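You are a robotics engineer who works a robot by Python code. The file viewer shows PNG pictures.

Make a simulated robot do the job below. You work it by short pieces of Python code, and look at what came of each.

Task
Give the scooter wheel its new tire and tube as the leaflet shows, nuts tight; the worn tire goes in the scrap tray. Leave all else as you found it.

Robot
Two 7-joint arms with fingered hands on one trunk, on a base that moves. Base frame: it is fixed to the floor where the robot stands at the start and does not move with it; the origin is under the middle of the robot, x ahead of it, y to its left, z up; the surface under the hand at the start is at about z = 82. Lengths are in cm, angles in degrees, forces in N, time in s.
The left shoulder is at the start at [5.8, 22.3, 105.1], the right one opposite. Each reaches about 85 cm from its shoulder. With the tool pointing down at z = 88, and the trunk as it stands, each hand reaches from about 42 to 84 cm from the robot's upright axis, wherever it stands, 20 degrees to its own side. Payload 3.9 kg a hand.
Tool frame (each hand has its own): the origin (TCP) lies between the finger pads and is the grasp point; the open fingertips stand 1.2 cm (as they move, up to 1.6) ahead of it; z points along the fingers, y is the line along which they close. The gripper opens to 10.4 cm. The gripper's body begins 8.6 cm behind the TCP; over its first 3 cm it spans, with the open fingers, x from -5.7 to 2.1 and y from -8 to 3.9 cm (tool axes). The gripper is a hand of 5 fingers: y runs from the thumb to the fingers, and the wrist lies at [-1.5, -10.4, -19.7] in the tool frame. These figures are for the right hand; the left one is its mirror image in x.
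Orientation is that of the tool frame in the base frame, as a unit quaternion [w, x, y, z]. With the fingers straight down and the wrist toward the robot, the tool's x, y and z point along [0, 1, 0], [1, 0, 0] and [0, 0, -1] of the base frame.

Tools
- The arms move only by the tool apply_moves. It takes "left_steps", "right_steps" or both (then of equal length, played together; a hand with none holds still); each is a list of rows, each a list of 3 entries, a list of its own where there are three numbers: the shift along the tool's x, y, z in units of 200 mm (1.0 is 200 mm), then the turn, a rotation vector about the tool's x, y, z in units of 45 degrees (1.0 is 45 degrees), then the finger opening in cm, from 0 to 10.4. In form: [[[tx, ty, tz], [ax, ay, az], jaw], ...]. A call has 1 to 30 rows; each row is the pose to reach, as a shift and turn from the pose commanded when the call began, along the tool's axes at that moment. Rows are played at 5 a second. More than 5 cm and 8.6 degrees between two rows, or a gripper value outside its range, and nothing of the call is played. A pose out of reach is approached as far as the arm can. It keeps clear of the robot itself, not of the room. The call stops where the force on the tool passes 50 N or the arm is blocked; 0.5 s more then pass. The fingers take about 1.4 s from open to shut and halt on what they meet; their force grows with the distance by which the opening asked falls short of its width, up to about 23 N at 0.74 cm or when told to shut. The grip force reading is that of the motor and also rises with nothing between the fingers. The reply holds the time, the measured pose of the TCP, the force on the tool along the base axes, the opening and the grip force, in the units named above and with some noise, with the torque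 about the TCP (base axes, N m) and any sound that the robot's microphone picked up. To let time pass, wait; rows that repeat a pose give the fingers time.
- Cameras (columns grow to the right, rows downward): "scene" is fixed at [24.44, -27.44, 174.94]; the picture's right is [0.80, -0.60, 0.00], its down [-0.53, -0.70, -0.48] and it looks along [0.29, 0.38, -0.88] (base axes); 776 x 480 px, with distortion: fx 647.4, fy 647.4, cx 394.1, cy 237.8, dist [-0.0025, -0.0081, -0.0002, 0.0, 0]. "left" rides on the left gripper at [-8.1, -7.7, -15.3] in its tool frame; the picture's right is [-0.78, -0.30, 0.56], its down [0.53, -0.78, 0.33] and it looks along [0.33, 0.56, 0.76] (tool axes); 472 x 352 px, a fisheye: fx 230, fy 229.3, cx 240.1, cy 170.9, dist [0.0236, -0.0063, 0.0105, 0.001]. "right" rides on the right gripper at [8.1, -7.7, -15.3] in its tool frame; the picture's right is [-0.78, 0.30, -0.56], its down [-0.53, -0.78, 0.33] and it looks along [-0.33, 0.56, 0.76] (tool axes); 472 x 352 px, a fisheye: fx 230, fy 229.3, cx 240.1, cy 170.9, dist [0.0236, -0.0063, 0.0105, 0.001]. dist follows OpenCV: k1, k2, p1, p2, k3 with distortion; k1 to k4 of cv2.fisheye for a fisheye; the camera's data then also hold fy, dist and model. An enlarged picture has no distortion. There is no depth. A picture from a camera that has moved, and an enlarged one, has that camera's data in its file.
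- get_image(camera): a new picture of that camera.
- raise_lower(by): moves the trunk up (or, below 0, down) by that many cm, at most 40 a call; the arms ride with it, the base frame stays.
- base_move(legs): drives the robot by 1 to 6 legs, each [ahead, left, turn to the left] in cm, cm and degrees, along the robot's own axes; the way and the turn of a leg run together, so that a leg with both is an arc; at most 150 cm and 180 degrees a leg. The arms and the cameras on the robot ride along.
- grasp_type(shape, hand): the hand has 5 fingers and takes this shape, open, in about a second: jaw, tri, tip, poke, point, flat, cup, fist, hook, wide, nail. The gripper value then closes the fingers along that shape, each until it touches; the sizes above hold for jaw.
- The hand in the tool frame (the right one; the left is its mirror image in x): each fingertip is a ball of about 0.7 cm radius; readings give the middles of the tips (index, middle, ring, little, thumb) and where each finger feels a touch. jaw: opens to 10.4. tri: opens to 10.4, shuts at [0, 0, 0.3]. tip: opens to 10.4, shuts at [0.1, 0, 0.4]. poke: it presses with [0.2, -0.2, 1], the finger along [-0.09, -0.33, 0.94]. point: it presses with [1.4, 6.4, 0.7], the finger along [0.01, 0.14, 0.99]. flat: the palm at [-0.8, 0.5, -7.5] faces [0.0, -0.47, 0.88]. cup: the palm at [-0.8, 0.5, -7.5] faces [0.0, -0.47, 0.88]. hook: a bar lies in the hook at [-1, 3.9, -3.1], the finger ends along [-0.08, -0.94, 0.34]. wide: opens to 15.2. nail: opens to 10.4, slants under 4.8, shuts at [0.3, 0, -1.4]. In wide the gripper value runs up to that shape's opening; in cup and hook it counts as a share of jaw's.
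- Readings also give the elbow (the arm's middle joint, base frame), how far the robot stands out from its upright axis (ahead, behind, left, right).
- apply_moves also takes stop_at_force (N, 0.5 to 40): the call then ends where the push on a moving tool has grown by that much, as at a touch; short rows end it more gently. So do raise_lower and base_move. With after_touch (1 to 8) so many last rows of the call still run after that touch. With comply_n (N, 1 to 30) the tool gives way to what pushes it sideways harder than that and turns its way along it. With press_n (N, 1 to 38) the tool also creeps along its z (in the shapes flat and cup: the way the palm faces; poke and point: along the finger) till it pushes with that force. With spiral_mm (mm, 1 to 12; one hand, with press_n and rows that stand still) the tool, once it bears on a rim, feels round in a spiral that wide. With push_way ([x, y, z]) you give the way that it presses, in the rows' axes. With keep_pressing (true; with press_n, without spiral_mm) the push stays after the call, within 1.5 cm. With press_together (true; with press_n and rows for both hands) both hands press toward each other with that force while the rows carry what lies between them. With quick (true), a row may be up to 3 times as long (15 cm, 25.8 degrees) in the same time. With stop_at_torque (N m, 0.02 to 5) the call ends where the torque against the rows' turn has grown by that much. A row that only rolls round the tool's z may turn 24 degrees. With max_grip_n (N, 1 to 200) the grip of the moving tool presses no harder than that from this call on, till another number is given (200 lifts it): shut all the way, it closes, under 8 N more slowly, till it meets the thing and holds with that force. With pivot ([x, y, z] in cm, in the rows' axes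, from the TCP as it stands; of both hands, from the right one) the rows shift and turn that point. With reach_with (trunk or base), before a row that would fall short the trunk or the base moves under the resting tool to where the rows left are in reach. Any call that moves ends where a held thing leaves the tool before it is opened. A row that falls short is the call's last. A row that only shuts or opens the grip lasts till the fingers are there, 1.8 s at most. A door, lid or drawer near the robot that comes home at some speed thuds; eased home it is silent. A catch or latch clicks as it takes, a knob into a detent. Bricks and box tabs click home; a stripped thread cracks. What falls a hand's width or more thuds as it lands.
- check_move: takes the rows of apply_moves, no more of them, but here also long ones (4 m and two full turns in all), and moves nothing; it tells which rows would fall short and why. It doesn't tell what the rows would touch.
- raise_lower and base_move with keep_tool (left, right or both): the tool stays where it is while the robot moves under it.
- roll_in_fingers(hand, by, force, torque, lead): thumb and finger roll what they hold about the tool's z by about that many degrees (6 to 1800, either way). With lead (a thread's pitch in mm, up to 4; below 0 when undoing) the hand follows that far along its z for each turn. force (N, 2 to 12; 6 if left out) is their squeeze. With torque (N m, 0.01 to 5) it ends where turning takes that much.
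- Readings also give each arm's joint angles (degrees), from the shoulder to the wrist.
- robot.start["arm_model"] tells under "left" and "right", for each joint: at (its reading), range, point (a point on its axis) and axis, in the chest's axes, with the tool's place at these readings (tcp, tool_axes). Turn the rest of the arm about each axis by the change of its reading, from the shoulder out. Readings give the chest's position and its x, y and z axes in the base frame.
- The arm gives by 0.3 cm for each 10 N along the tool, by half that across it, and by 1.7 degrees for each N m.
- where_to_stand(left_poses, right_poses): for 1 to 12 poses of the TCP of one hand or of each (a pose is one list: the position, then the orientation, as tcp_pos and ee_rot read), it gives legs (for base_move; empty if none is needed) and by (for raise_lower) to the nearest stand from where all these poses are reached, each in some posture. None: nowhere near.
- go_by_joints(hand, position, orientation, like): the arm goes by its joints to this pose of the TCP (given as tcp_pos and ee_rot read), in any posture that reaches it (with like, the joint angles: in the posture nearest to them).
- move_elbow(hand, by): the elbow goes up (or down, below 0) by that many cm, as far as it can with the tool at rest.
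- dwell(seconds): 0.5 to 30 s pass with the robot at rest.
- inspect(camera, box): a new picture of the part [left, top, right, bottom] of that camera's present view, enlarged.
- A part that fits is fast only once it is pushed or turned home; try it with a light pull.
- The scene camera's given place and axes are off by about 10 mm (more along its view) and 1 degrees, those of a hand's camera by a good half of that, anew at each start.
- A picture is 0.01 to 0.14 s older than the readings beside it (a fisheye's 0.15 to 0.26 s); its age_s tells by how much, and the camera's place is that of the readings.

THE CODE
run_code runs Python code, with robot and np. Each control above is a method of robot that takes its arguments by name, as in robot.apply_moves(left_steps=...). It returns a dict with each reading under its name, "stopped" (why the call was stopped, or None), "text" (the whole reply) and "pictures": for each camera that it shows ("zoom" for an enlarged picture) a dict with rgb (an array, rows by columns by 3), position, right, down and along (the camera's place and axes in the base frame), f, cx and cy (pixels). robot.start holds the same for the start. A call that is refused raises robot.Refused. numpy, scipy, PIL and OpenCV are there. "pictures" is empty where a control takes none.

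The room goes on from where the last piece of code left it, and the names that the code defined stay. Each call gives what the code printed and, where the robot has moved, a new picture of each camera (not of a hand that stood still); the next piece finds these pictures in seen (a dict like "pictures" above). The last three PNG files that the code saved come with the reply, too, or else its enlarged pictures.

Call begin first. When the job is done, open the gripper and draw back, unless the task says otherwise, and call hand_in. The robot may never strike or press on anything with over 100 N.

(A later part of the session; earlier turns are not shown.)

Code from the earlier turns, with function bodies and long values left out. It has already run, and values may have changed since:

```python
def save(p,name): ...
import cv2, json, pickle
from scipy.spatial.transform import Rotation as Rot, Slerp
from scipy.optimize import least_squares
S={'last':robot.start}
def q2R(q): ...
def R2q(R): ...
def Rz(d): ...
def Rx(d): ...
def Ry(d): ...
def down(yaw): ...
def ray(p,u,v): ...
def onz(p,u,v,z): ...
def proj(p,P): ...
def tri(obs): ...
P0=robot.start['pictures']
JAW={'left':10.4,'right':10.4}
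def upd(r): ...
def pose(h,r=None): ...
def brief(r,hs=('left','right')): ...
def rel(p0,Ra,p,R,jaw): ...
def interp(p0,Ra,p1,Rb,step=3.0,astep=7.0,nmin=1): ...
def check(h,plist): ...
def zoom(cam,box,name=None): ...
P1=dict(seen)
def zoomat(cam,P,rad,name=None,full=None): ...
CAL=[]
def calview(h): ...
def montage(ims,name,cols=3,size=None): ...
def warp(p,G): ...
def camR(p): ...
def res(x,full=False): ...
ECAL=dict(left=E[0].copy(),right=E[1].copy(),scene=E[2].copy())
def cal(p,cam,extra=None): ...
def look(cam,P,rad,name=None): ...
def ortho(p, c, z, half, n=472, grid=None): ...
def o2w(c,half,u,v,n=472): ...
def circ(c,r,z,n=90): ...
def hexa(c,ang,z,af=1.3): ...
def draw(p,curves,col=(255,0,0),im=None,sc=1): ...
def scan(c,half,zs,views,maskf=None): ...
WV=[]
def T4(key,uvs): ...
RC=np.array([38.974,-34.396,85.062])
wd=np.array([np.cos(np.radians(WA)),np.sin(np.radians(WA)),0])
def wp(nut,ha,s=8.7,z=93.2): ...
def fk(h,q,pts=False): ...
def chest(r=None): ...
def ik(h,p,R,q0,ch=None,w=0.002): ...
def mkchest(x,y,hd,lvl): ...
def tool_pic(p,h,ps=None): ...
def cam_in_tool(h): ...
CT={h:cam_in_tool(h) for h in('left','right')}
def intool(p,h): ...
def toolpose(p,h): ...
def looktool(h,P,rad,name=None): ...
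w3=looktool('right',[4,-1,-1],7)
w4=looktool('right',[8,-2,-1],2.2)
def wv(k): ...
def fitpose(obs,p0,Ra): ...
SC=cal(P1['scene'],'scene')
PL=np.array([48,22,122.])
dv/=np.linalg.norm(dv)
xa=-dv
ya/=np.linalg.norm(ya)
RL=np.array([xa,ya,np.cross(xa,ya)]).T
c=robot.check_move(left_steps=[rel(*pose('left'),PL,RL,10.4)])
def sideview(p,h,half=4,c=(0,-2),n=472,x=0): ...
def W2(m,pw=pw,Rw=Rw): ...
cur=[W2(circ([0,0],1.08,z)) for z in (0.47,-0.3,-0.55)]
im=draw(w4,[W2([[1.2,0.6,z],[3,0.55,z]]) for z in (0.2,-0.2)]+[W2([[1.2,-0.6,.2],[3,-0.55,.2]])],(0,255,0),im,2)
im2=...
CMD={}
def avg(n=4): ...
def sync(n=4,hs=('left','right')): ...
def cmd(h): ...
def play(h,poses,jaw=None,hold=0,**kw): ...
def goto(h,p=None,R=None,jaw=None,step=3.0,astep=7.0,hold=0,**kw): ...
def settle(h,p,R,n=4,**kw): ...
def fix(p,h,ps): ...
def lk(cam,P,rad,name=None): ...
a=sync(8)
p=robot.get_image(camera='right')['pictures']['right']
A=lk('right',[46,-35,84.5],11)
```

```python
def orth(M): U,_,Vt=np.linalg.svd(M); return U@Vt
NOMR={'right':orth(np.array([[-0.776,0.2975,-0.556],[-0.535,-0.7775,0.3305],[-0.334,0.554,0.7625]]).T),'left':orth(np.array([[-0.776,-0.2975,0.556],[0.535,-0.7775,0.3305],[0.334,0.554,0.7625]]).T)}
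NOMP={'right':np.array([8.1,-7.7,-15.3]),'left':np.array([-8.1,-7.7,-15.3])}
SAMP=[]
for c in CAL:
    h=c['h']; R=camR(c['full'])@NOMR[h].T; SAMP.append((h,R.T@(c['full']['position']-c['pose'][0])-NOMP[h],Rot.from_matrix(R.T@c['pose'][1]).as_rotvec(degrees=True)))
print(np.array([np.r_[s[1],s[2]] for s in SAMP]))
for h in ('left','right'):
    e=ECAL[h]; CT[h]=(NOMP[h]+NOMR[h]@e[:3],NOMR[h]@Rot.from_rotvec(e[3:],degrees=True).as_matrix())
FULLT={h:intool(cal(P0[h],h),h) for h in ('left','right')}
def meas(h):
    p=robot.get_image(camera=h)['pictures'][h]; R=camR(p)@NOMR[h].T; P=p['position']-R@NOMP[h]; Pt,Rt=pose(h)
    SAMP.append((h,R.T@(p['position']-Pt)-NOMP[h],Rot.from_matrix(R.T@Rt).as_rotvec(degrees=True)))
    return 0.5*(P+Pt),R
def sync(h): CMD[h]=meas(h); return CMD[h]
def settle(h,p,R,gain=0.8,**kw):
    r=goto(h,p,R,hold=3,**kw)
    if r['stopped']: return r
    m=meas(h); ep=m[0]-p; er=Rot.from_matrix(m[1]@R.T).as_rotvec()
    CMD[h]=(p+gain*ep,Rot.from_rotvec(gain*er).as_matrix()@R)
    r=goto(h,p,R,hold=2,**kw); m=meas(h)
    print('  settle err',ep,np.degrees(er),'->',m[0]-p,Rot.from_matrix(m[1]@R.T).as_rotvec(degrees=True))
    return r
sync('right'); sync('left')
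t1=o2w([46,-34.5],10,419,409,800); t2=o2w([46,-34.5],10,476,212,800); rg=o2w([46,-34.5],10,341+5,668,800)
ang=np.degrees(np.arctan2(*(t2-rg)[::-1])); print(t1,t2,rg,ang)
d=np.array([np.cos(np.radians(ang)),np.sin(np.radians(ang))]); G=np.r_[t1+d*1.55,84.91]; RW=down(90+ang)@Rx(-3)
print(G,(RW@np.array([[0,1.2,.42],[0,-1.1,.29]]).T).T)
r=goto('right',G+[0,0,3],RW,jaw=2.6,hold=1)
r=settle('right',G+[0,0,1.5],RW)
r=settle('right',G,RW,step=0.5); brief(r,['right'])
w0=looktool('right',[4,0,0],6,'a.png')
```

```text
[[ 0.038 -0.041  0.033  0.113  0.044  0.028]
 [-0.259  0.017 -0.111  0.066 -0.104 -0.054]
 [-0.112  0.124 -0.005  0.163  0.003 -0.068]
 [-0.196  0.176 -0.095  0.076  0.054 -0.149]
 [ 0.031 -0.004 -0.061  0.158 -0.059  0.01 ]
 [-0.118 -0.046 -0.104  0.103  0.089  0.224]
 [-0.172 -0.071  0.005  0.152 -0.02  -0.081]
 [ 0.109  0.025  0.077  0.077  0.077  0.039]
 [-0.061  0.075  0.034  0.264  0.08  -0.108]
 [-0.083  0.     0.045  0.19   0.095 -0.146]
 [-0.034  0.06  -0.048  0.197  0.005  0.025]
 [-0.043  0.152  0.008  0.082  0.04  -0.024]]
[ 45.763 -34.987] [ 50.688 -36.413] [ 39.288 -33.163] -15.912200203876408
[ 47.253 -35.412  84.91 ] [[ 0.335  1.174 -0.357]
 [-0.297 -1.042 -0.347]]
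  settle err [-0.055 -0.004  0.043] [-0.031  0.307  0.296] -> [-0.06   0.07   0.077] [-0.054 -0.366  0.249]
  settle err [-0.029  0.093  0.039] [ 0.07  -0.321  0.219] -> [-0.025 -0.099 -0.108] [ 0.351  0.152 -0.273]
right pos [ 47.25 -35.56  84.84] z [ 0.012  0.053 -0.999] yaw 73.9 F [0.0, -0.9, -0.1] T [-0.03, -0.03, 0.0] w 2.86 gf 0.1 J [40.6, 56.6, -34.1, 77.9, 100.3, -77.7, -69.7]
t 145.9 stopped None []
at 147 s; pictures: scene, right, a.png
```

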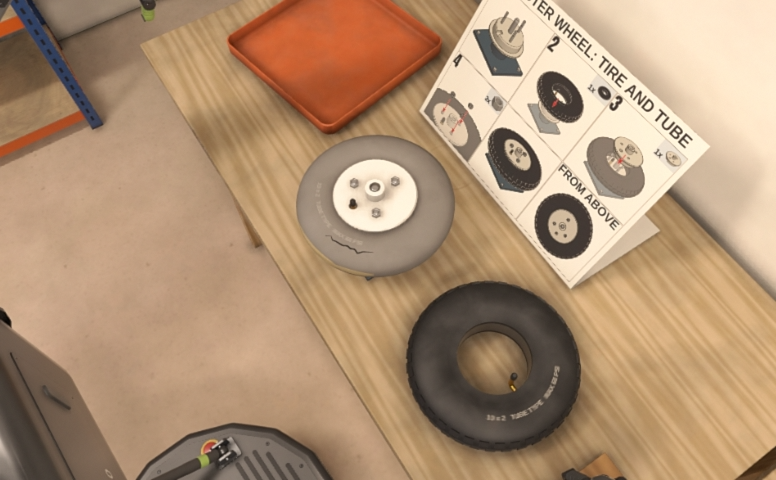

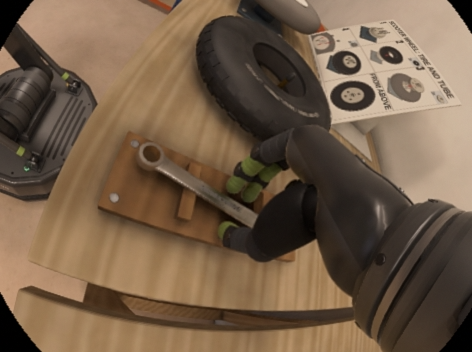

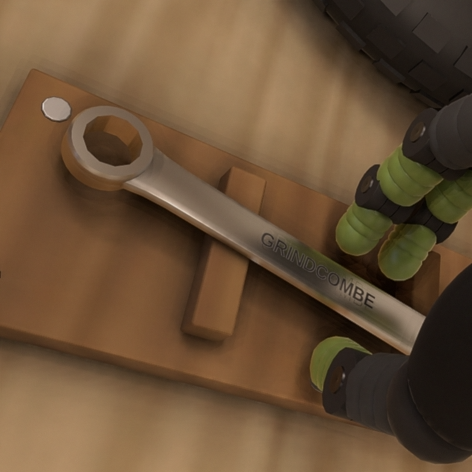

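```python
CMD['right']=(CMD['right'][0]-[0,0.05,0.06],CMD['right'][1])
r=goto('right',G,RW,jaw=1.9,hold=3); print(meas('right')[0],r['right_gripper_width'],r['right_fingertips'])
r=goto('right',G,RW,jaw=0,hold=5,max_grip_n=5); brief(r,['right']); print(meas('right')[0],r['right_fingertips'])
w1=looktool('right',[4,0,0],6)
r=goto('right',G+[0,0,0.4],RW,step=0.15,hold=4); brief(r,['right']); print(r['right_fingertips'])
w2=looktool('right',[4,0,0],6)
montage([w0,w1,w2],'a.png')
```

```text
[ 47.214 -35.447  84.928] 1.94 [[0.95, 1.66, 0.35], [-0.87, 1.71, 0.39], [-2.49, -0.74, -5.44], [-3.61, -0.78, -6.2], [0.01, -1.8, 0.34]]
right pos [ 47.17 -35.46  84.94] z [ 0.004  0.046 -0.999] yaw 73.9 F [0.4, -0.8, 0.9] T [-0.01, 0.01, 0.0] w 0.9 gf 4.7 J [41.1, 56.5, -34.4, 77.9, 99.9, -78.1, -69.2]
t 153.1 stopped None ['right_touch: [[0.74, 0.45, 0.49], [-0.89, 0.59, 0.5], -, -, [-0.01, -0.79, 0.37]]']
[ 47.205 -35.458  84.968] [[0.94, 0.99, 0.44], [-0.83, 1.12, 0.44], [-2.53, -0.6, -6.38], [-3.76, -0.64, -6.87], [-0.07, -1.35, 0.28]]
right pos [ 47.16 -35.46  85.4 ] z [ 0.006  0.046 -0.999] yaw 73.9 F [-0.9, -1.4, 2.3] T [0.02, 0.0, 0.0] w 0.56 gf 4.9 J [41.2, 56.8, -34.2, 78.4, 100.1, -78.4, -68.8]
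t 155.8 stopped None ['right_touch: [[0.87, 0.61, 0.98], [-0.83, 0.58, 1.01], -, -, [0.03, -0.66, 0.53]]']
[[0.83, 0.64, 0.39], [-0.86, 0.88, 0.47], [-2.47, -0.47, -6.43], [-3.76, -0.64, -6.87], [-0.01, -1.21, 0.23]]
at 156 s; pictures: scene, right, a.png
```

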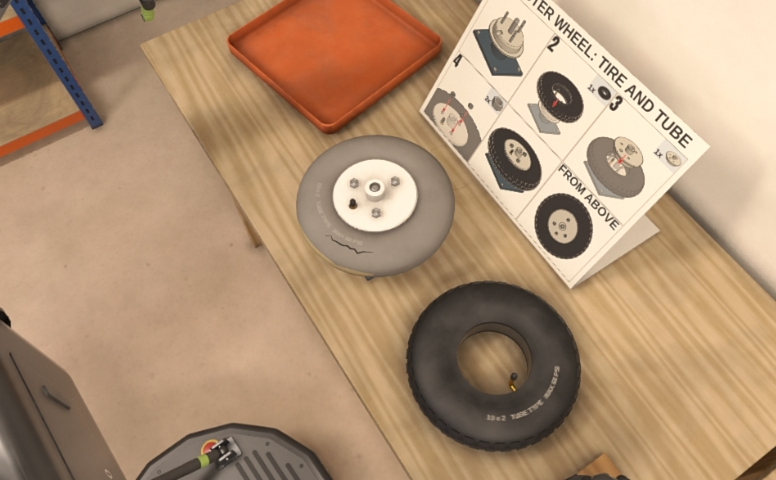

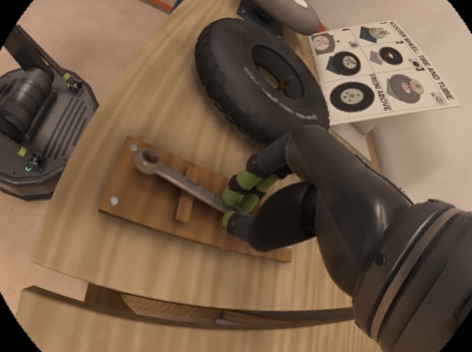

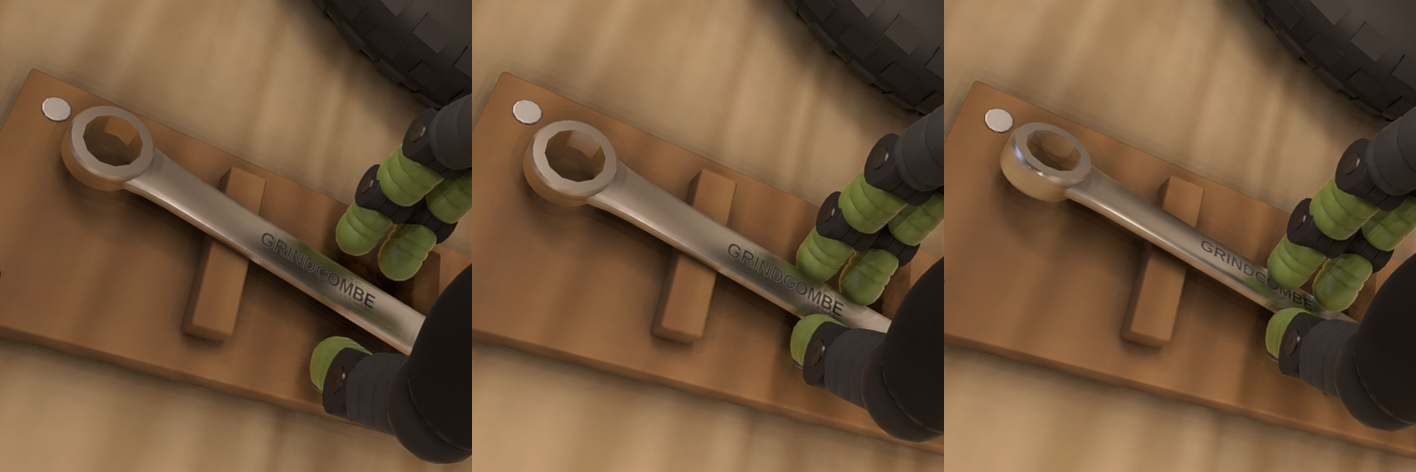

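```python
ims=[]
for i in range(3):
    r=upd(robot.dwell(seconds=2)); print(r['time'],r['right_gripper_width'],r['right_gripper_force'],r['right_wrist_force'],r['right_fingertips'][:2],r['right_fingertips'][4],r.get('right_touch'))
    ims.append(looktool('right',[4,0,0],6))
montage(ims,'a.png')
```

```text
160.3 0.44 5.2 [-0.4, -1.0, 2.6] [[0.83, 0.64, 0.39], [-0.86, 0.88, 0.47]] [-0.04, -1.06, 0.32] [[0.77, 0.43, 0.87], [-0.63, 0.59, 1.05], None, None, [0.04, -0.65, 0.59]]
162.8 0.44 4.9 [-0.2, -0.1, 4.4] [[0.83, 0.64, 0.39], [-0.86, 0.88, 0.47]] [-0.04, -1.06, 0.32] [[0.89, 0.47, 0.91], [-0.74, 0.57, 1.01], None, None, [0.03, -0.64, 0.59]]
165.3 0.44 5.0 [0.4, 0.1, 4.0] [[0.83, 0.64, 0.39], [-0.86, 0.88, 0.47]] [-0.04, -1.06, 0.32] [[0.78, 0.48, 0.93], [-0.66, 0.61, 0.9], None, None, [0.05, -0.61, 0.6]]
at 166 s; pictures: scene, a.png
```

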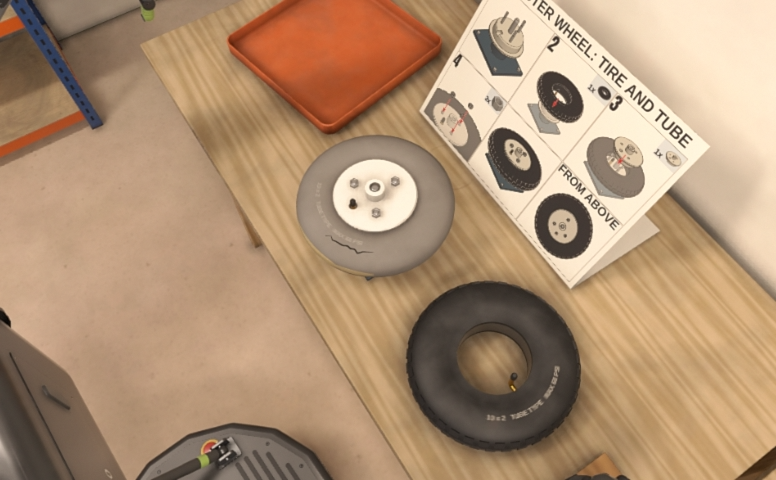

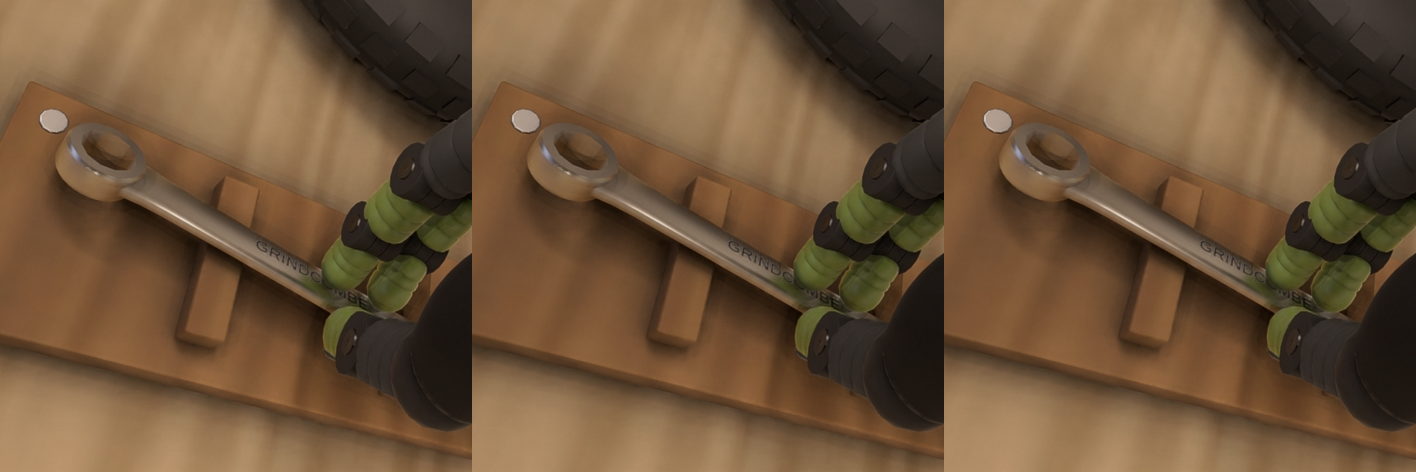

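```python
def tipinfo(r,h='right'):
    P,R=meas(h); t=r.get(h+'_touch') or []
    tips=np.array(r[h+'_fingertips']); 
    print('z %.2f w %.2f gf %.1f F'%(P[2],r[h+'_gripper_width'],r[h+'_gripper_force']),r[h+'_wrist_force'],'tipz',np.round([(P+R@tips[i])[2] for i in (0,1,4)],2),'touchz',[None if (not t or t[i] is None) else round((P+R@np.array(t[i]))[2],2) for i in (0,1,4)], r['stopped'] or '')
r=goto('right',jaw=1.9,hold=3)
ims=[]
for z in (84.85,84.75,84.65):
    G[2]=z; r=goto('right',G,RW,jaw=1.9,hold=3)
    r=goto('right',G,RW,jaw=0.4,hold=6,max_grip_n=4); tipinfo(r); ims.append(looktool('right',[4,0,0],6))
    if z>84.66: r=goto('right',jaw=1.9,hold=2)
montage(ims,'a.png')
```

```text
z 84.88 w 0.99 gf 3.9 F [-0.3, 0.1, 0.1] tipz [84.57 84.57 84.56] touchz [np.float64(84.44), np.float64(84.56), np.float64(84.53)] 
z 84.80 w 0.87 gf 4.2 F [0.0, 0.3, -1.0] tipz [84.49 84.43 84.42] touchz [np.float64(84.49), np.float64(84.39), np.float64(84.4)] 
z 84.66 w 1.00 gf 4.1 F [1.0, -1.1, 0.3] tipz [84.32 84.32 84.28] touchz [np.float64(84.34), np.float64(84.27), np.float64(84.36)]
at 186 s; pictures: scene, right, a.png
```

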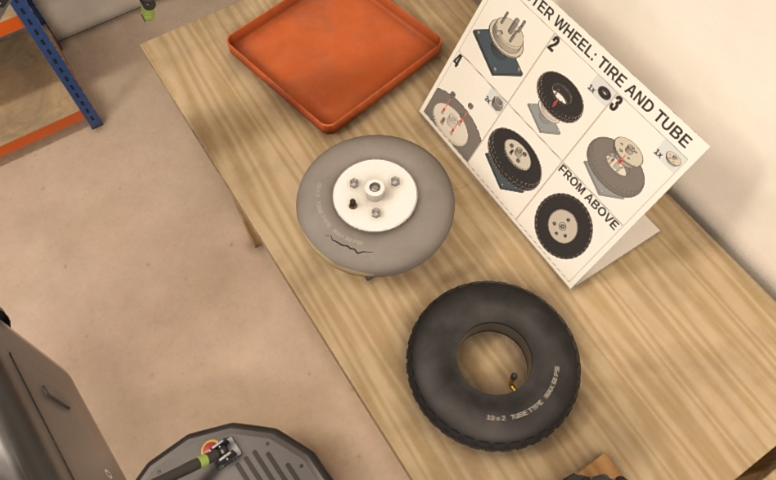

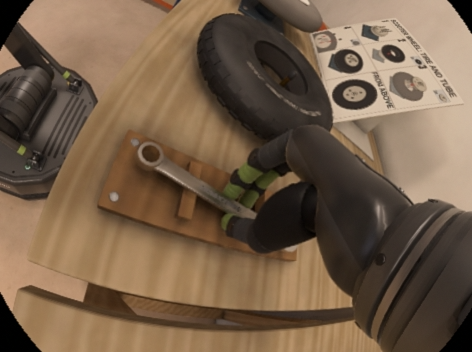

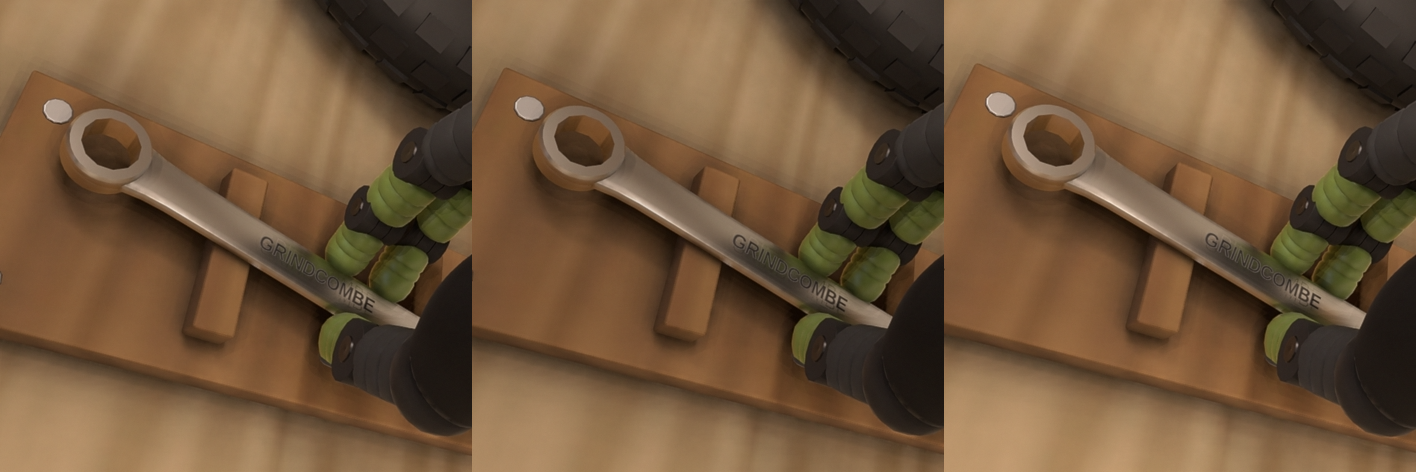

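```python
ims=[looktool('right',[4,0,0],6)]
for dz in (0.2,0.45):
    r=goto('right',G+[0,0,dz],RW,step=0.12,hold=3); tipinfo(r); ims.append(looktool('right',[4,0,0],6))
r=upd(robot.dwell(seconds=3)); tipinfo(r); ims.append(looktool('right',[4,0,0],6))
montage(ims,'a.png',4)
```

```text
z 84.75 w 1.00 gf 4.5 F [0.5, -0.1, -0.5] tipz [84.42 84.42 84.38] touchz [np.float64(84.43), np.float64(84.32), np.float64(84.42)] 
z 85.08 w 1.05 gf 3.7 F [-0.2, -0.1, -0.1] tipz [84.75 84.74 84.71] touchz [np.float64(84.62), np.float64(84.8), np.float64(84.73)] 
z 85.08 w 0.98 gf 3.5 F [0.1, 0.6, -0.4] tipz [84.75 84.74 84.71] touchz [np.float64(84.67), np.float64(84.65), np.float64(84.76)]
at 196 s; pictures: scene, right, a.png
```

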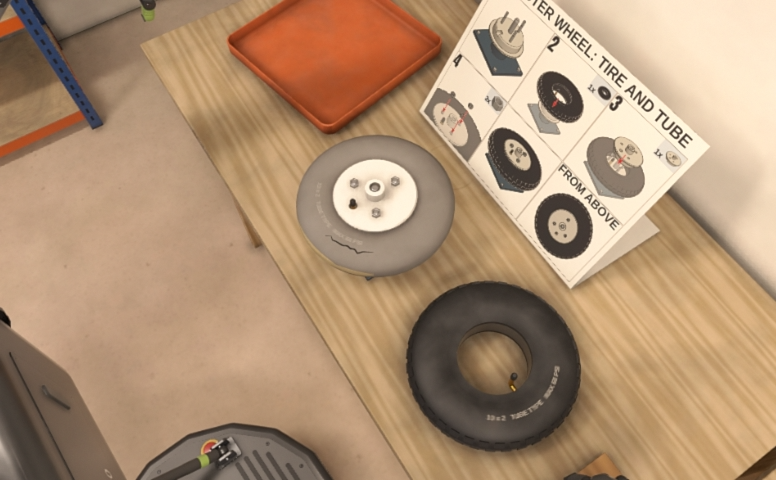

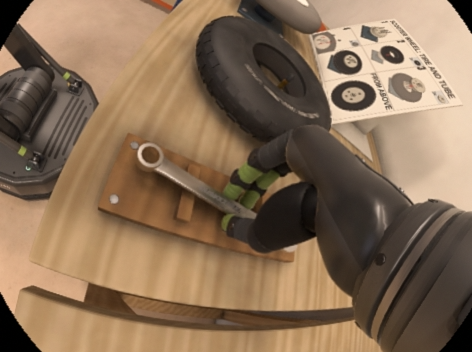

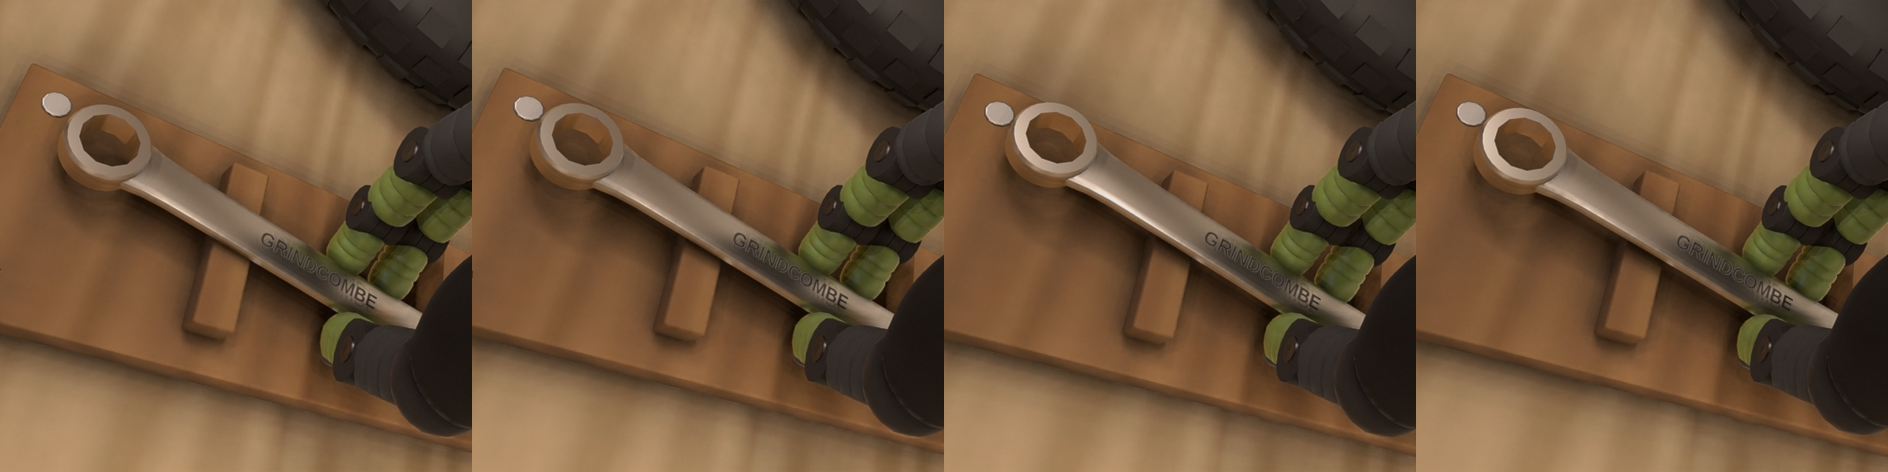

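```python
def track(a,b,box):
    g=lambda p:cv2.cvtColor(p['rgb'],cv2.COLOR_RGB2GRAY).astype(np.float32)
    x0,y0,x1,y1=box; A=g(a);B=g(b); A=A-cv2.GaussianBlur(A,(0,0),4);B=B-cv2.GaussianBlur(B,(0,0),4)
    m=cv2.matchTemplate(B[max(0,y0-25):y1+25,max(0,x0-25):x1+25],A[y0:y1,x0:x1],cv2.TM_CCOEFF_NORMED); _,mx,_,(u,v)=cv2.minMaxLoc(m)
    try:
        du=0.5*(m[v,u-1]-m[v,u+1])/(m[v,u-1]-2*mx+m[v,u+1]); dv=0.5*(m[v-1,u]-m[v+1,u])/(m[v-1,u]-2*mx+m[v+1,u])
    except IndexError: du=dv=0
    return np.round([u+du-min(25,x0),v+dv-min(25,y0),mx],2)
r=goto('right',G+[0,0,0.1],RW,step=0.15,hold=1); r=goto('right',jaw=1.9,hold=2)
G[2]=84.68; r=goto('right',G,RW,hold=3)
r=goto('right',G,RW,jaw=0.4,hold=4,max_grip_n=4); tipinfo(r)
r=goto('right',G,RW,jaw=0.0,hold=1,max_grip_n=12); tipinfo(r); ims=[looktool('right',[4,0,0],6)]
r=goto('right',G+[0,0,0.5],RW,step=0.25,hold=2); tipinfo(r); ims.append(looktool('right',[4,0,0],6))
for i in range(2):
    r=upd(robot.dwell(seconds=2)); tipinfo(r); ims.append(looktool('right',[4,0,0],6))
for i in ims[1:]: print(track(ims[0],i,(70,105,150,175)),track(ims[0],i,(330,275,378,310)))
print('px per cm down',proj(ims[0],meas('right')[0]+RW@[8.3,0,1])-proj(ims[0],meas('right')[0]+RW@[8.3,0,0]),proj(ims[0],meas('right')[0]+RW@[0,0,1])-proj(ims[0],meas('right')[0]+RW@[0,0,0]))
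montage(ims,'a.png',4)
```

```text
z 84.73 w 0.78 gf 4.1 F [0.4, 1.0, 0.0] tipz [84.43 84.27 84.32] touchz [np.float64(84.49), np.float64(84.3), np.float64(84.32)] 
z 84.71 w 0.78 gf 11.9 F [0.2, 0.0, -0.4] tipz [84.42 84.37 84.35] touchz [np.float64(84.25), np.float64(84.36), np.float64(84.36)] 
z 85.16 w 0.79 gf 11.6 F [-0.3, 0.3, -1.0] tipz [84.87 84.82 84.8 ] touchz [np.float64(84.79), np.float64(84.79), np.float64(84.85)] 
z 85.15 w 0.75 gf 11.8 F [0.4, -0.8, -0.3] tipz [84.86 84.81 84.79] touchz [np.float64(84.77), np.float64(84.8), np.float64(84.81)] 
z 85.15 w 0.74 gf 12.0 F [0.2, -0.2, -0.8] tipz [84.79 84.81 84.77] touchz [np.float64(84.78), np.float64(84.73), np.float64(84.73)] 
[-1.02  1.62  0.91] [-0.13  0.04  0.97]
[-2.14  3.46  0.9 ] [-0.06  0.67  0.93]
[-4.93 10.03  0.9 ] [0.9  1.57 0.86]
px per cm down [[-9.776 14.835]] [[-18.016   6.82 ]]
at 216 s; pictures: scene, a.png
```

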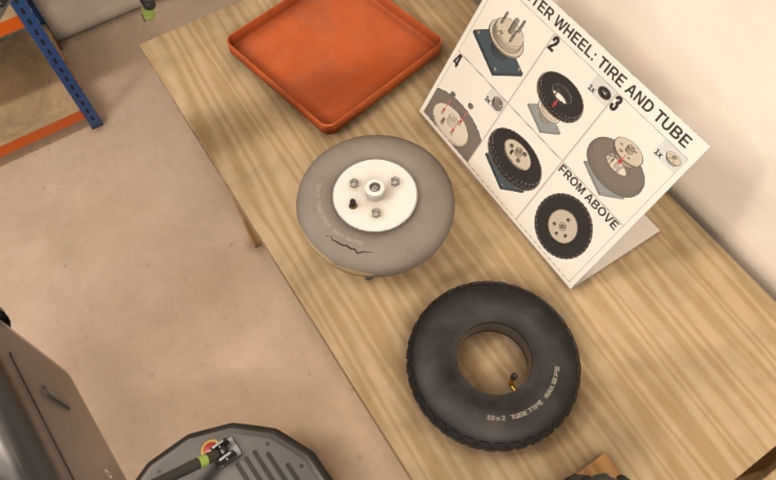

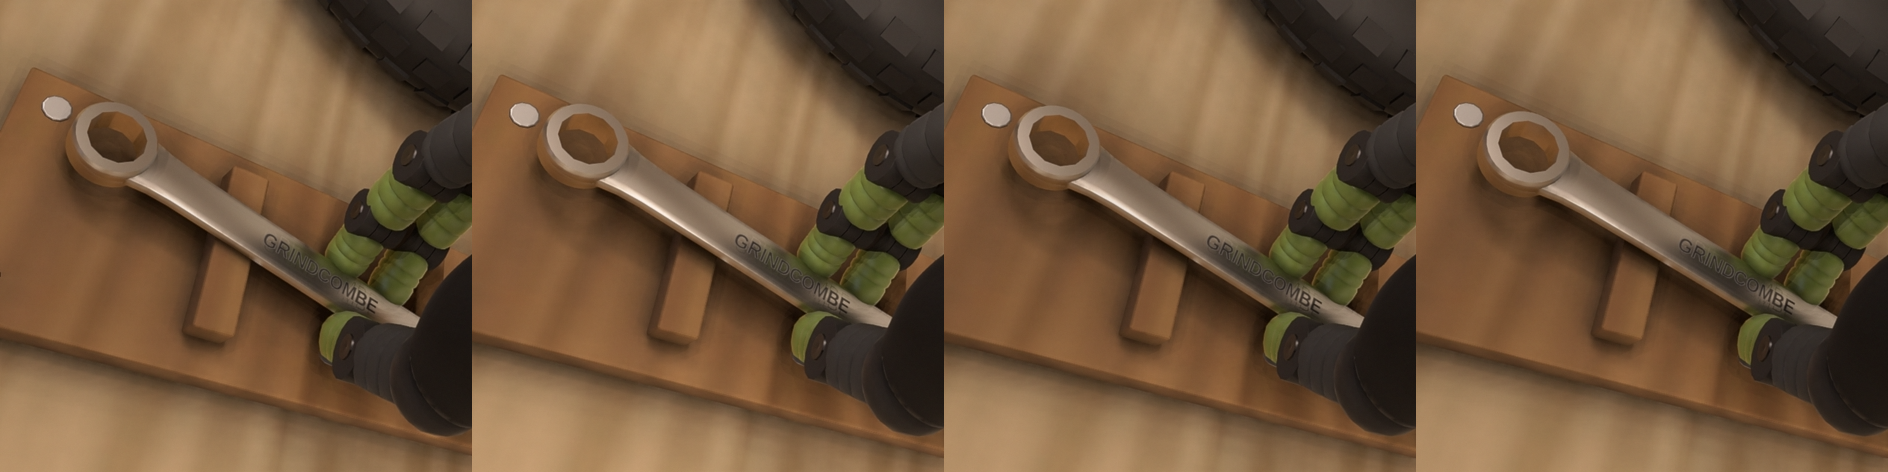

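```python
P,R=meas('right'); 
Gn=RC+wd*7.2; Gn[2]=85.25; RW=down(85.6)@Rx(-3)
r=goto('right',Gn,RW,step=0.5,astep=3,hold=1); tipinfo(r)
Gn[2]=84.75; r=goto('right',Gn,RW,step=0.25,hold=1); tipinfo(r)
r=goto('right',jaw=2.2,hold=2)
r=goto('right',Gn+[0,0,3],RW,step=1,jaw=2.8)
r=goto('right',[47,-37.5,93],down(85.6),hold=2)
r=upd(robot.grasp_type(shape='jaw',hand='right')); JAW['right']=10.4
A=lk('right',[46,-35,84.5],11); save({'rgb':ortho(A,[46,-34.5],84.67,10,800)},'a.png')
tips=[]
for j in (2.6,1.0,1.6,1.0,1.6,1.0):
    r=goto('right',jaw=j,hold=3); 
    if j==1.0: tips.append(r['right_fingertips']); print(r['right_gripper_width'])
print(np.mean(tips,0))
```

```text
z 85.25 w 0.65 gf 12.7 F [0.0, 1.2, -0.1] tipz [84.91 84.92 84.83] touchz [np.float64(84.9), np.float64(84.85), np.float64(84.79)] 
z 84.82 w 0.65 gf 11.9 F [-0.7, 0.4, -0.1] tipz [84.49 84.49 84.4 ] touchz [np.float64(84.36), np.float64(84.44), np.float64(84.38)] 
0.96
1.02
0.87
[[ 0.627  1.157  0.393]
 [-1.123  1.223  0.377]
 [-2.69   1.283 -0.013]
 [-4.23   1.51  -1.207]
 [-0.01  -1.277  0.307]]
at 239 s; pictures: scene, right, a.png
```

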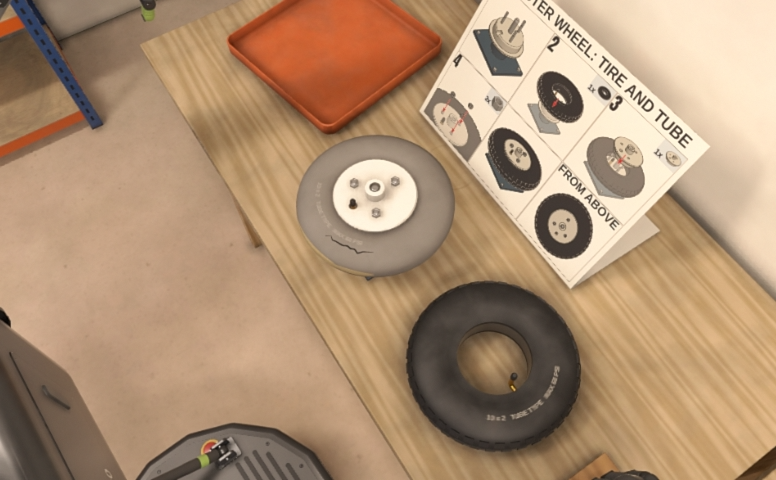

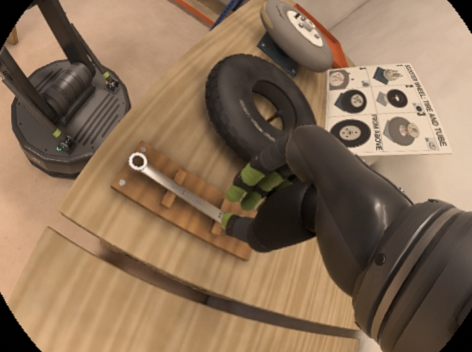

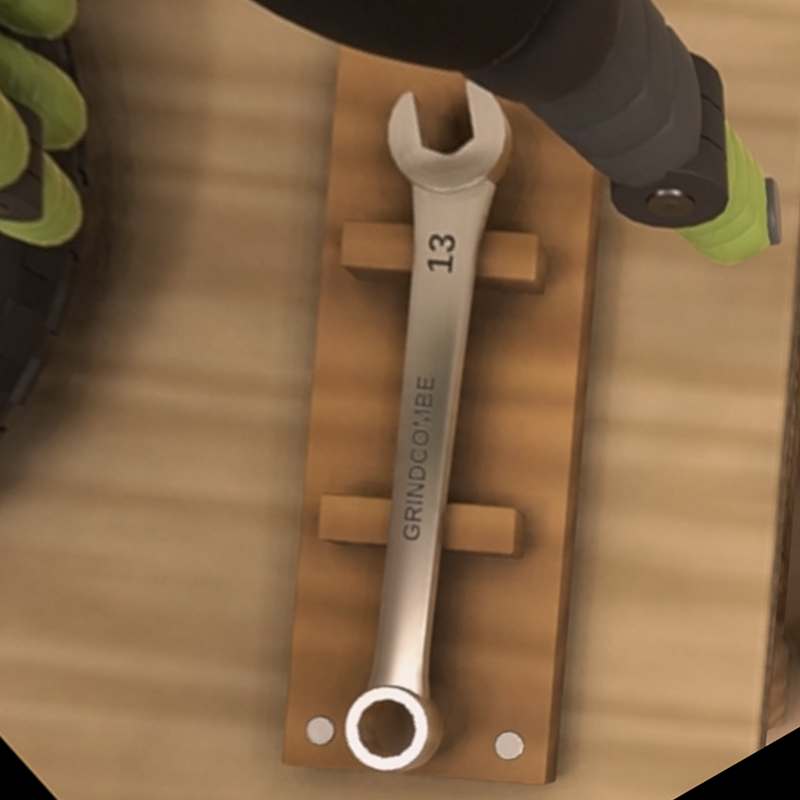

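```python
def rot_a2b(a,b):
    a=np.array(a,float)/np.linalg.norm(a); b=np.array(b,float)/np.linalg.norm(b); v=np.cross(a,b); s=np.linalg.norm(v)
    return np.eye(3) if s<1e-9 else Rot.from_rotvec(v/s*np.arctan2(s,a@b)).as_matrix()
TJ=rot_a2b([-0.118,-0.028,1],[0,0,1])
RW=down(84.2)@TJ
G=np.array([45.6,-35.08,84.42])-RW@np.array([0,-0.03,0.343]); print(G,(np.mean(tips,0)@RW.T+G))
sync('right')
r=goto('right',G+[0,0,3],RW,jaw=2.4,hold=1)
r=settle('right',G+[0,0,1.2],RW,gain=0.5)
r=goto('right',G,RW,step=0.4,hold=3,jaw=1.9); tipinfo(r)
dz=meas('right')[0][2]-G[2]
if abs(dz)>0.07:
    CMD['right']=(CMD['right'][0]+[0,0,dz*0.7],CMD['right'][1]); r=goto('right',G,RW,hold=3); tipinfo(r)
r=goto('right',G,RW,jaw=0.4,hold=4,max_grip_n=4); tipinfo(r); print(r.get('right_touch'))
r=goto('right',G,RW,jaw=0.0,hold=1,max_grip_n=10); tipinfo(r); print(r.get('right_touch')); ims=[looktool('right',[4,0,0],6)]
r=goto('right',G+[0,0,0.7],RW,step=0.25,hold=2); tipinfo(r); ims.append(looktool('right',[4,0,0],6))
for i in range(2):
    r=upd(robot.dwell(seconds=2)); tipinfo(r); ims.append(looktool('right',[4,0,0],6))
print(r.get('right_touch'))
montage(ims,'a.png',4)
```

```text
[ 45.642 -35.064  84.761] [[ 45.097 -33.836  84.476]
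 [ 46.835 -33.943  84.29 ]
 [ 48.434 -34.054  84.495]
 [ 50.114 -34.028  85.506]
 [ 45.486 -36.322  84.42 ]]
  settle err [ 0.004 -0.013  0.064] [ 0.05  -0.143  0.094] -> [ 0.01  -0.019  0.069] [ 0.046 -0.147  0.088]
z 84.73 w 1.73 gf 0.1 F [0.6, -0.6, -0.1] tipz [84.46 84.23 84.39] touchz [None, None, None] 
z 84.73 w 0.75 gf 4.3 F [0.5, -0.1, -0.1] tipz [84.35 84.24 84.41] touchz [np.float64(84.36), np.float64(84.23), np.float64(84.33)] 
[[0.69, 0.72, 0.48], [-1.15, 0.62, 0.39], [-2.72, 0.37, 0.07], None, [-0.05, -0.72, 0.38]]
z 84.73 w 0.67 gf 10.1 F [0.5, 0.4, -0.9] tipz [84.35 84.24 84.41] touchz [np.float64(84.36), np.float64(84.34), np.float64(84.41)] 
[[0.65, 0.68, 0.46], [-1.12, 0.63, 0.28], [-2.7, 0.35, 0.02], None, [-0.05, -0.72, 0.29]]
z 85.36 w 0.72 gf 10.2 F [0.1, 0.2, -1.5] tipz [85.04 84.99 85.05] touchz [np.float64(85.13), np.float64(84.98), np.float64(85.0)] 
z 85.35 w 0.76 gf 9.9 F [0.0, -0.7, -0.7] tipz [85.1  84.83 85.04] touchz [np.float64(85.08), np.float64(84.9), np.float64(84.99)] 
z 85.36 w 0.77 gf 9.8 F [-0.3, -0.5, 0.3] tipz [85.06 84.96 85.04] touchz [np.float64(85.09), np.float64(85.02), np.float64(85.09)] 
[[0.62, 0.7, 0.36], [-1.05, 0.57, 0.24], [-2.73, 0.45, -0.02], None, [0.04, -0.68, 0.25]]
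at 259 s; pictures: scene, right, a.png
```

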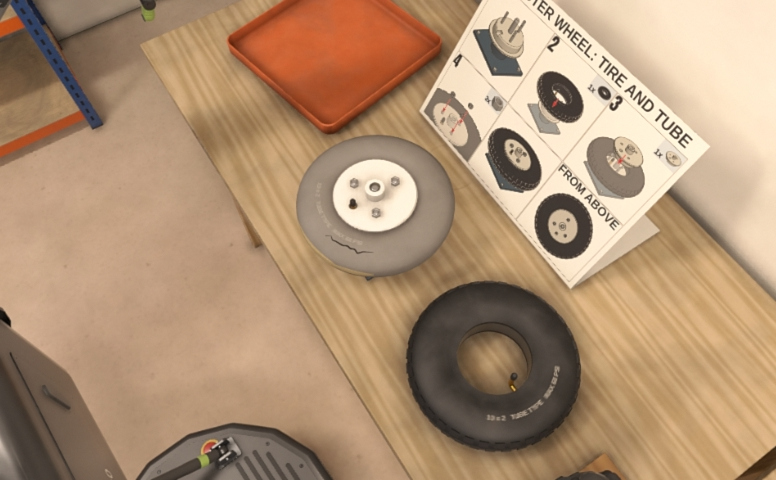

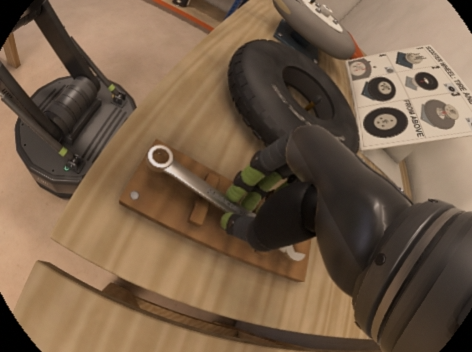

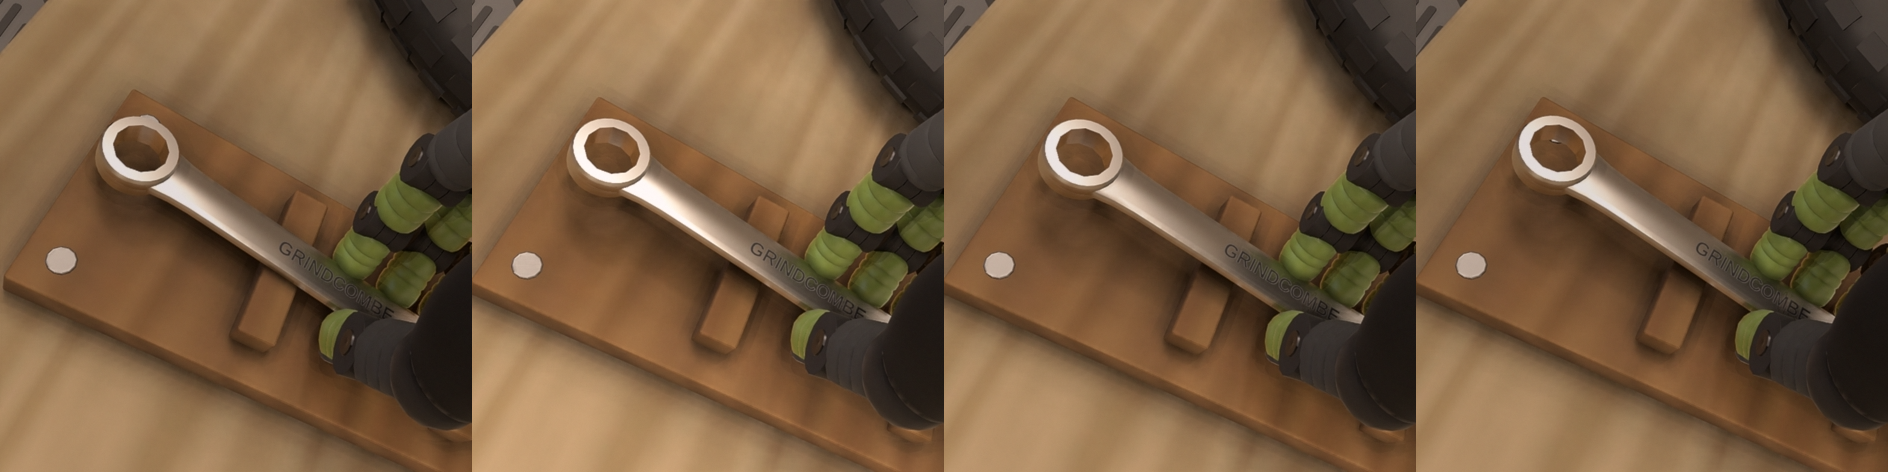

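```python
ims=[looktool('right',[4,0,0],6)]
for i in range(5):
    r=upd(robot.dwell(seconds=5)); tipinfo(r); ims.append(looktool('right',[4,0,0],6))
    print(track(ims[0],ims[-1],(100,112,182,185)),track(ims[0],ims[-1],(275,238,325,275)))
montage(ims,'a.png',3)
```

```text
z 85.35 w 0.72 gf 10.0 F [-0.3, 0.1, -1.1] tipz [85.05 84.87 85.04] touchz [np.float64(85.11), np.float64(84.99), np.float64(85.07)] 
[-2.09  3.54  0.93] [-0.77  1.33  0.87]
z 85.35 w 0.73 gf 10.5 F [-0.9, -0.7, -0.7] tipz [85.05 84.91 85.04] touchz [np.float64(84.97), np.float64(84.99), np.float64(84.97)] 
[-1.24  2.21  0.95] [-0.32  0.96  0.9 ]
z 85.35 w 0.77 gf 9.7 F [0.7, 0.3, -0.6] tipz [85.05 84.91 85.04] touchz [np.float64(85.02), np.float64(85.0), np.float64(85.0)] 
[-0.45  1.03  0.94] [-0.24  0.34  0.88]
z 85.35 w 0.77 gf 10.4 F [0.2, -0.3, -0.6] tipz [85.05 84.91 85.04] touchz [np.float64(85.06), np.float64(84.93), np.float64(85.07)] 
[-0.45  1.03  0.94] [-0.24  0.33  0.89]
z 85.35 w 0.77 gf 10.2 F [-0.3, -0.3, -1.7] tipz [85.05 84.91 85.04] touchz [np.float64(85.04), np.float64(84.94), np.float64(85.01)] 
[-0.45  1.02  0.94] [-0.25  0.33  0.88]
at 291 s; pictures: scene, a.png
```

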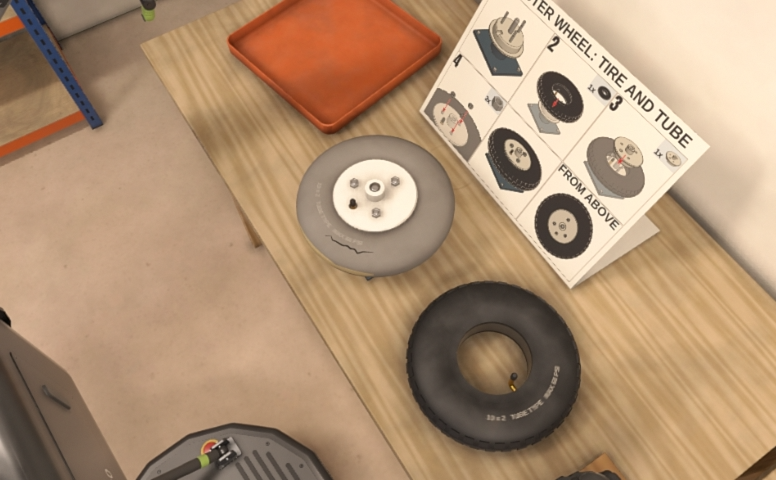

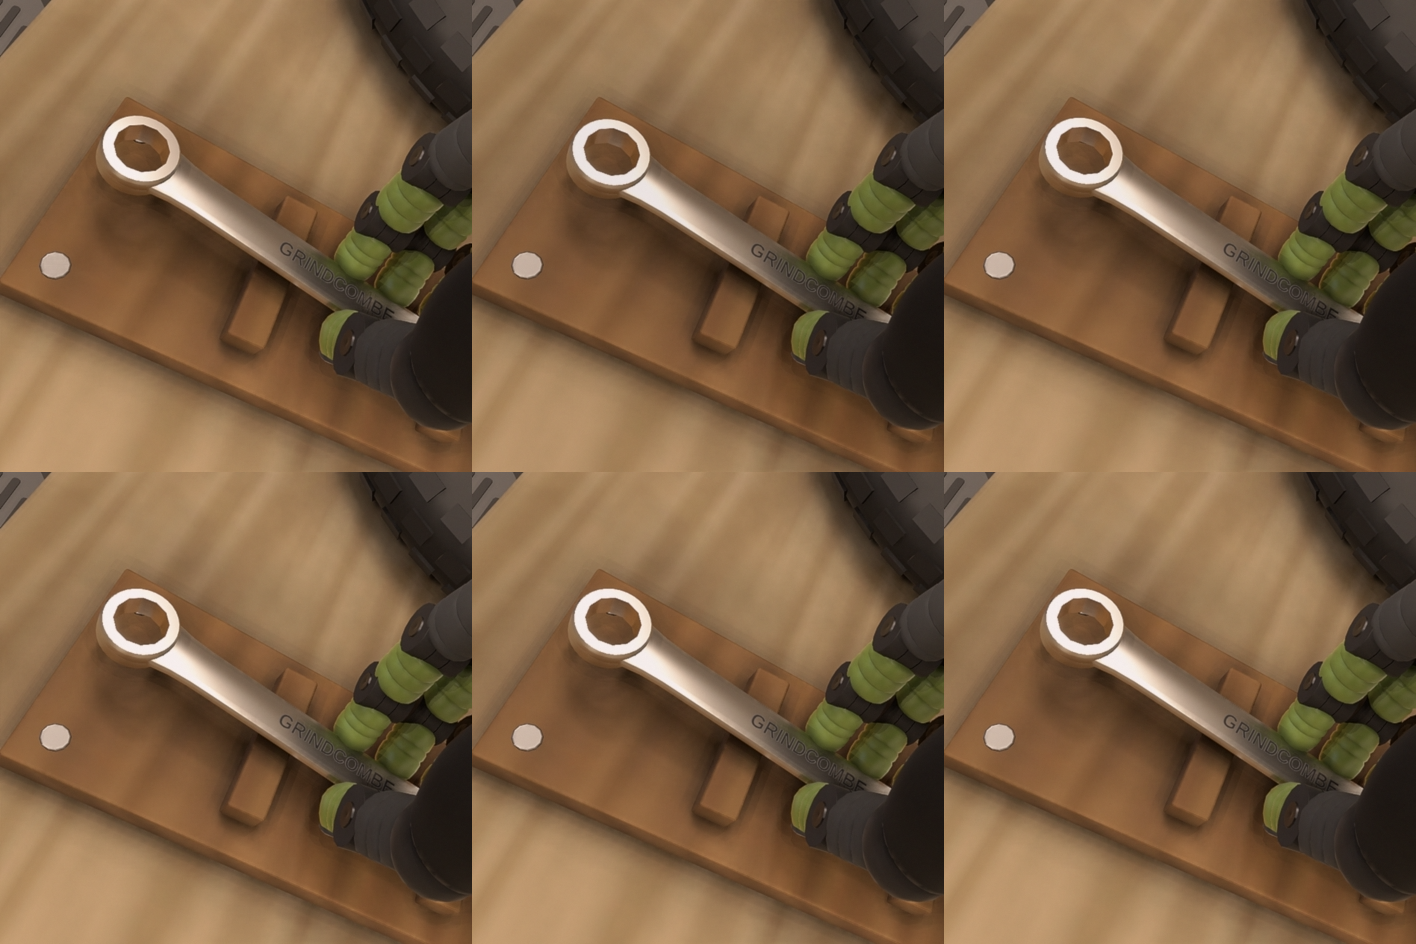

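```python
from scipy.ndimage import map_coordinates
def gray(p,s=0.8): return cv2.GaussianBlur(p['rgb'].astype(np.float32),(0,0),s)
def edgefind(img,uv,nrm,rng):
    t=np.arange(-rng,rng+.01,0.5); X=uv[:,None,:]+t[None,:,None]*nrm[:,None,:]
    v=np.stack([map_coordinates(img[...,c],[X[...,1],X[...,0]],order=1,mode='nearest') for c in range(3)],-1)
    g=np.linalg.norm(np.gradient(v,axis=1),axis=2); i=np.clip(g.argmax(1),1,len(t)-2); k=np.arange(len(uv))
    a,b,c=g[k,i-1],g[k,i],g[k,i+1]; d=np.clip(0.5*(a-c)/np.minimum(a-2*b+c,-1e-6),-1,1)
    return uv+(t[i]+0.5*d)[:,None]*nrm,b
def polypts(V,fr=(0.2,0.4,0.6,0.8)):
    V=np.array(V,float); P=[];T=[]
    for a,b in zip(V[:-1],V[1:]):
        for f in fr: P.append(a+(b-a)*f); T.append((b-a)/np.linalg.norm(b-a))
    return np.array(P),np.array(T)
def edgefit(pics,M,T,model,x0,prior,rngs=(14,8,4,3)):
    x=np.array(x0,float); imgs=[gray(p) for p in pics]
    for rng in rngs:
        tg=[]
        for p,img in zip(pics,imgs):
            uv=proj(p,model(x,M)); t=proj(p,model(x,M+0.01*T))-uv; n=np.stack([-t[:,1],t[:,0]],1); n/=np.linalg.norm(n,axis=1)[:,None]
            e,g=edgefind(img,uv,n,rng); tg.append((e,n,np.clip(g/4,0,1)))
        def f(x): return np.concatenate([((proj(p,model(x,M))-e)*n).sum(1)*w/0.7 for p,(e,n,w) in zip(pics,tg)]+[prior(x)])
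        s=least_squares(f,x,loss='soft_l1'); x=s.x
    return x,np.median(abs(s.fun[:len(M)*len(pics)]))*0.7
RM,RT=polypts([[np.cos(np.radians(30*k)),np.sin(np.radians(30*k)),0] for k in range(13)])
def ringmodel(x,M): return (M*x[6])@Rot.from_euler('xyz',x[3:6],degrees=True).as_matrix().T+x[:3]
for w in WV[:5]:
    x,e=edgefit([w['ring']],RM,RT,ringmodel,[38.96,-34.4,85.04,0,0,-4.4,0.745],lambda x:np.array([(x[2]-85.04)/0.002]),rngs=(14,14,8,4,3)); print(x,e)
r=goto('right',G+[0,0,3],RW,step=0.5,hold=1); tipinfo(r)
w5=looktool('right',[7.8,0,0.6],1.8,'a.png')
```

```text
[ 39.008 -34.403  85.04   -1.877   0.117  -4.674   0.747] 0.05815944357777928
[ 38.986 -34.375  85.04    2.589  -0.284  -4.706   0.745] 0.059571381128146667
[ 38.993 -34.419  85.04   -1.977   0.002  -4.347   0.746] 0.04492026105983837
[ 38.908 -34.445  85.04   -1.777   0.053  -4.385   0.75 ] 0.061175630800347075
[ 38.867 -34.432  85.04   -2.017   0.105  -4.386   0.745] 0.05120330100372568
z 87.77 w 0.76 gf 10.3 F [0.4, -0.2, -0.6] tipz [87.46 87.32 87.45] touchz [np.float64(87.41), np.float64(87.4), np.float64(87.41)]
at 295 s; pictures: scene, right, a.png
```

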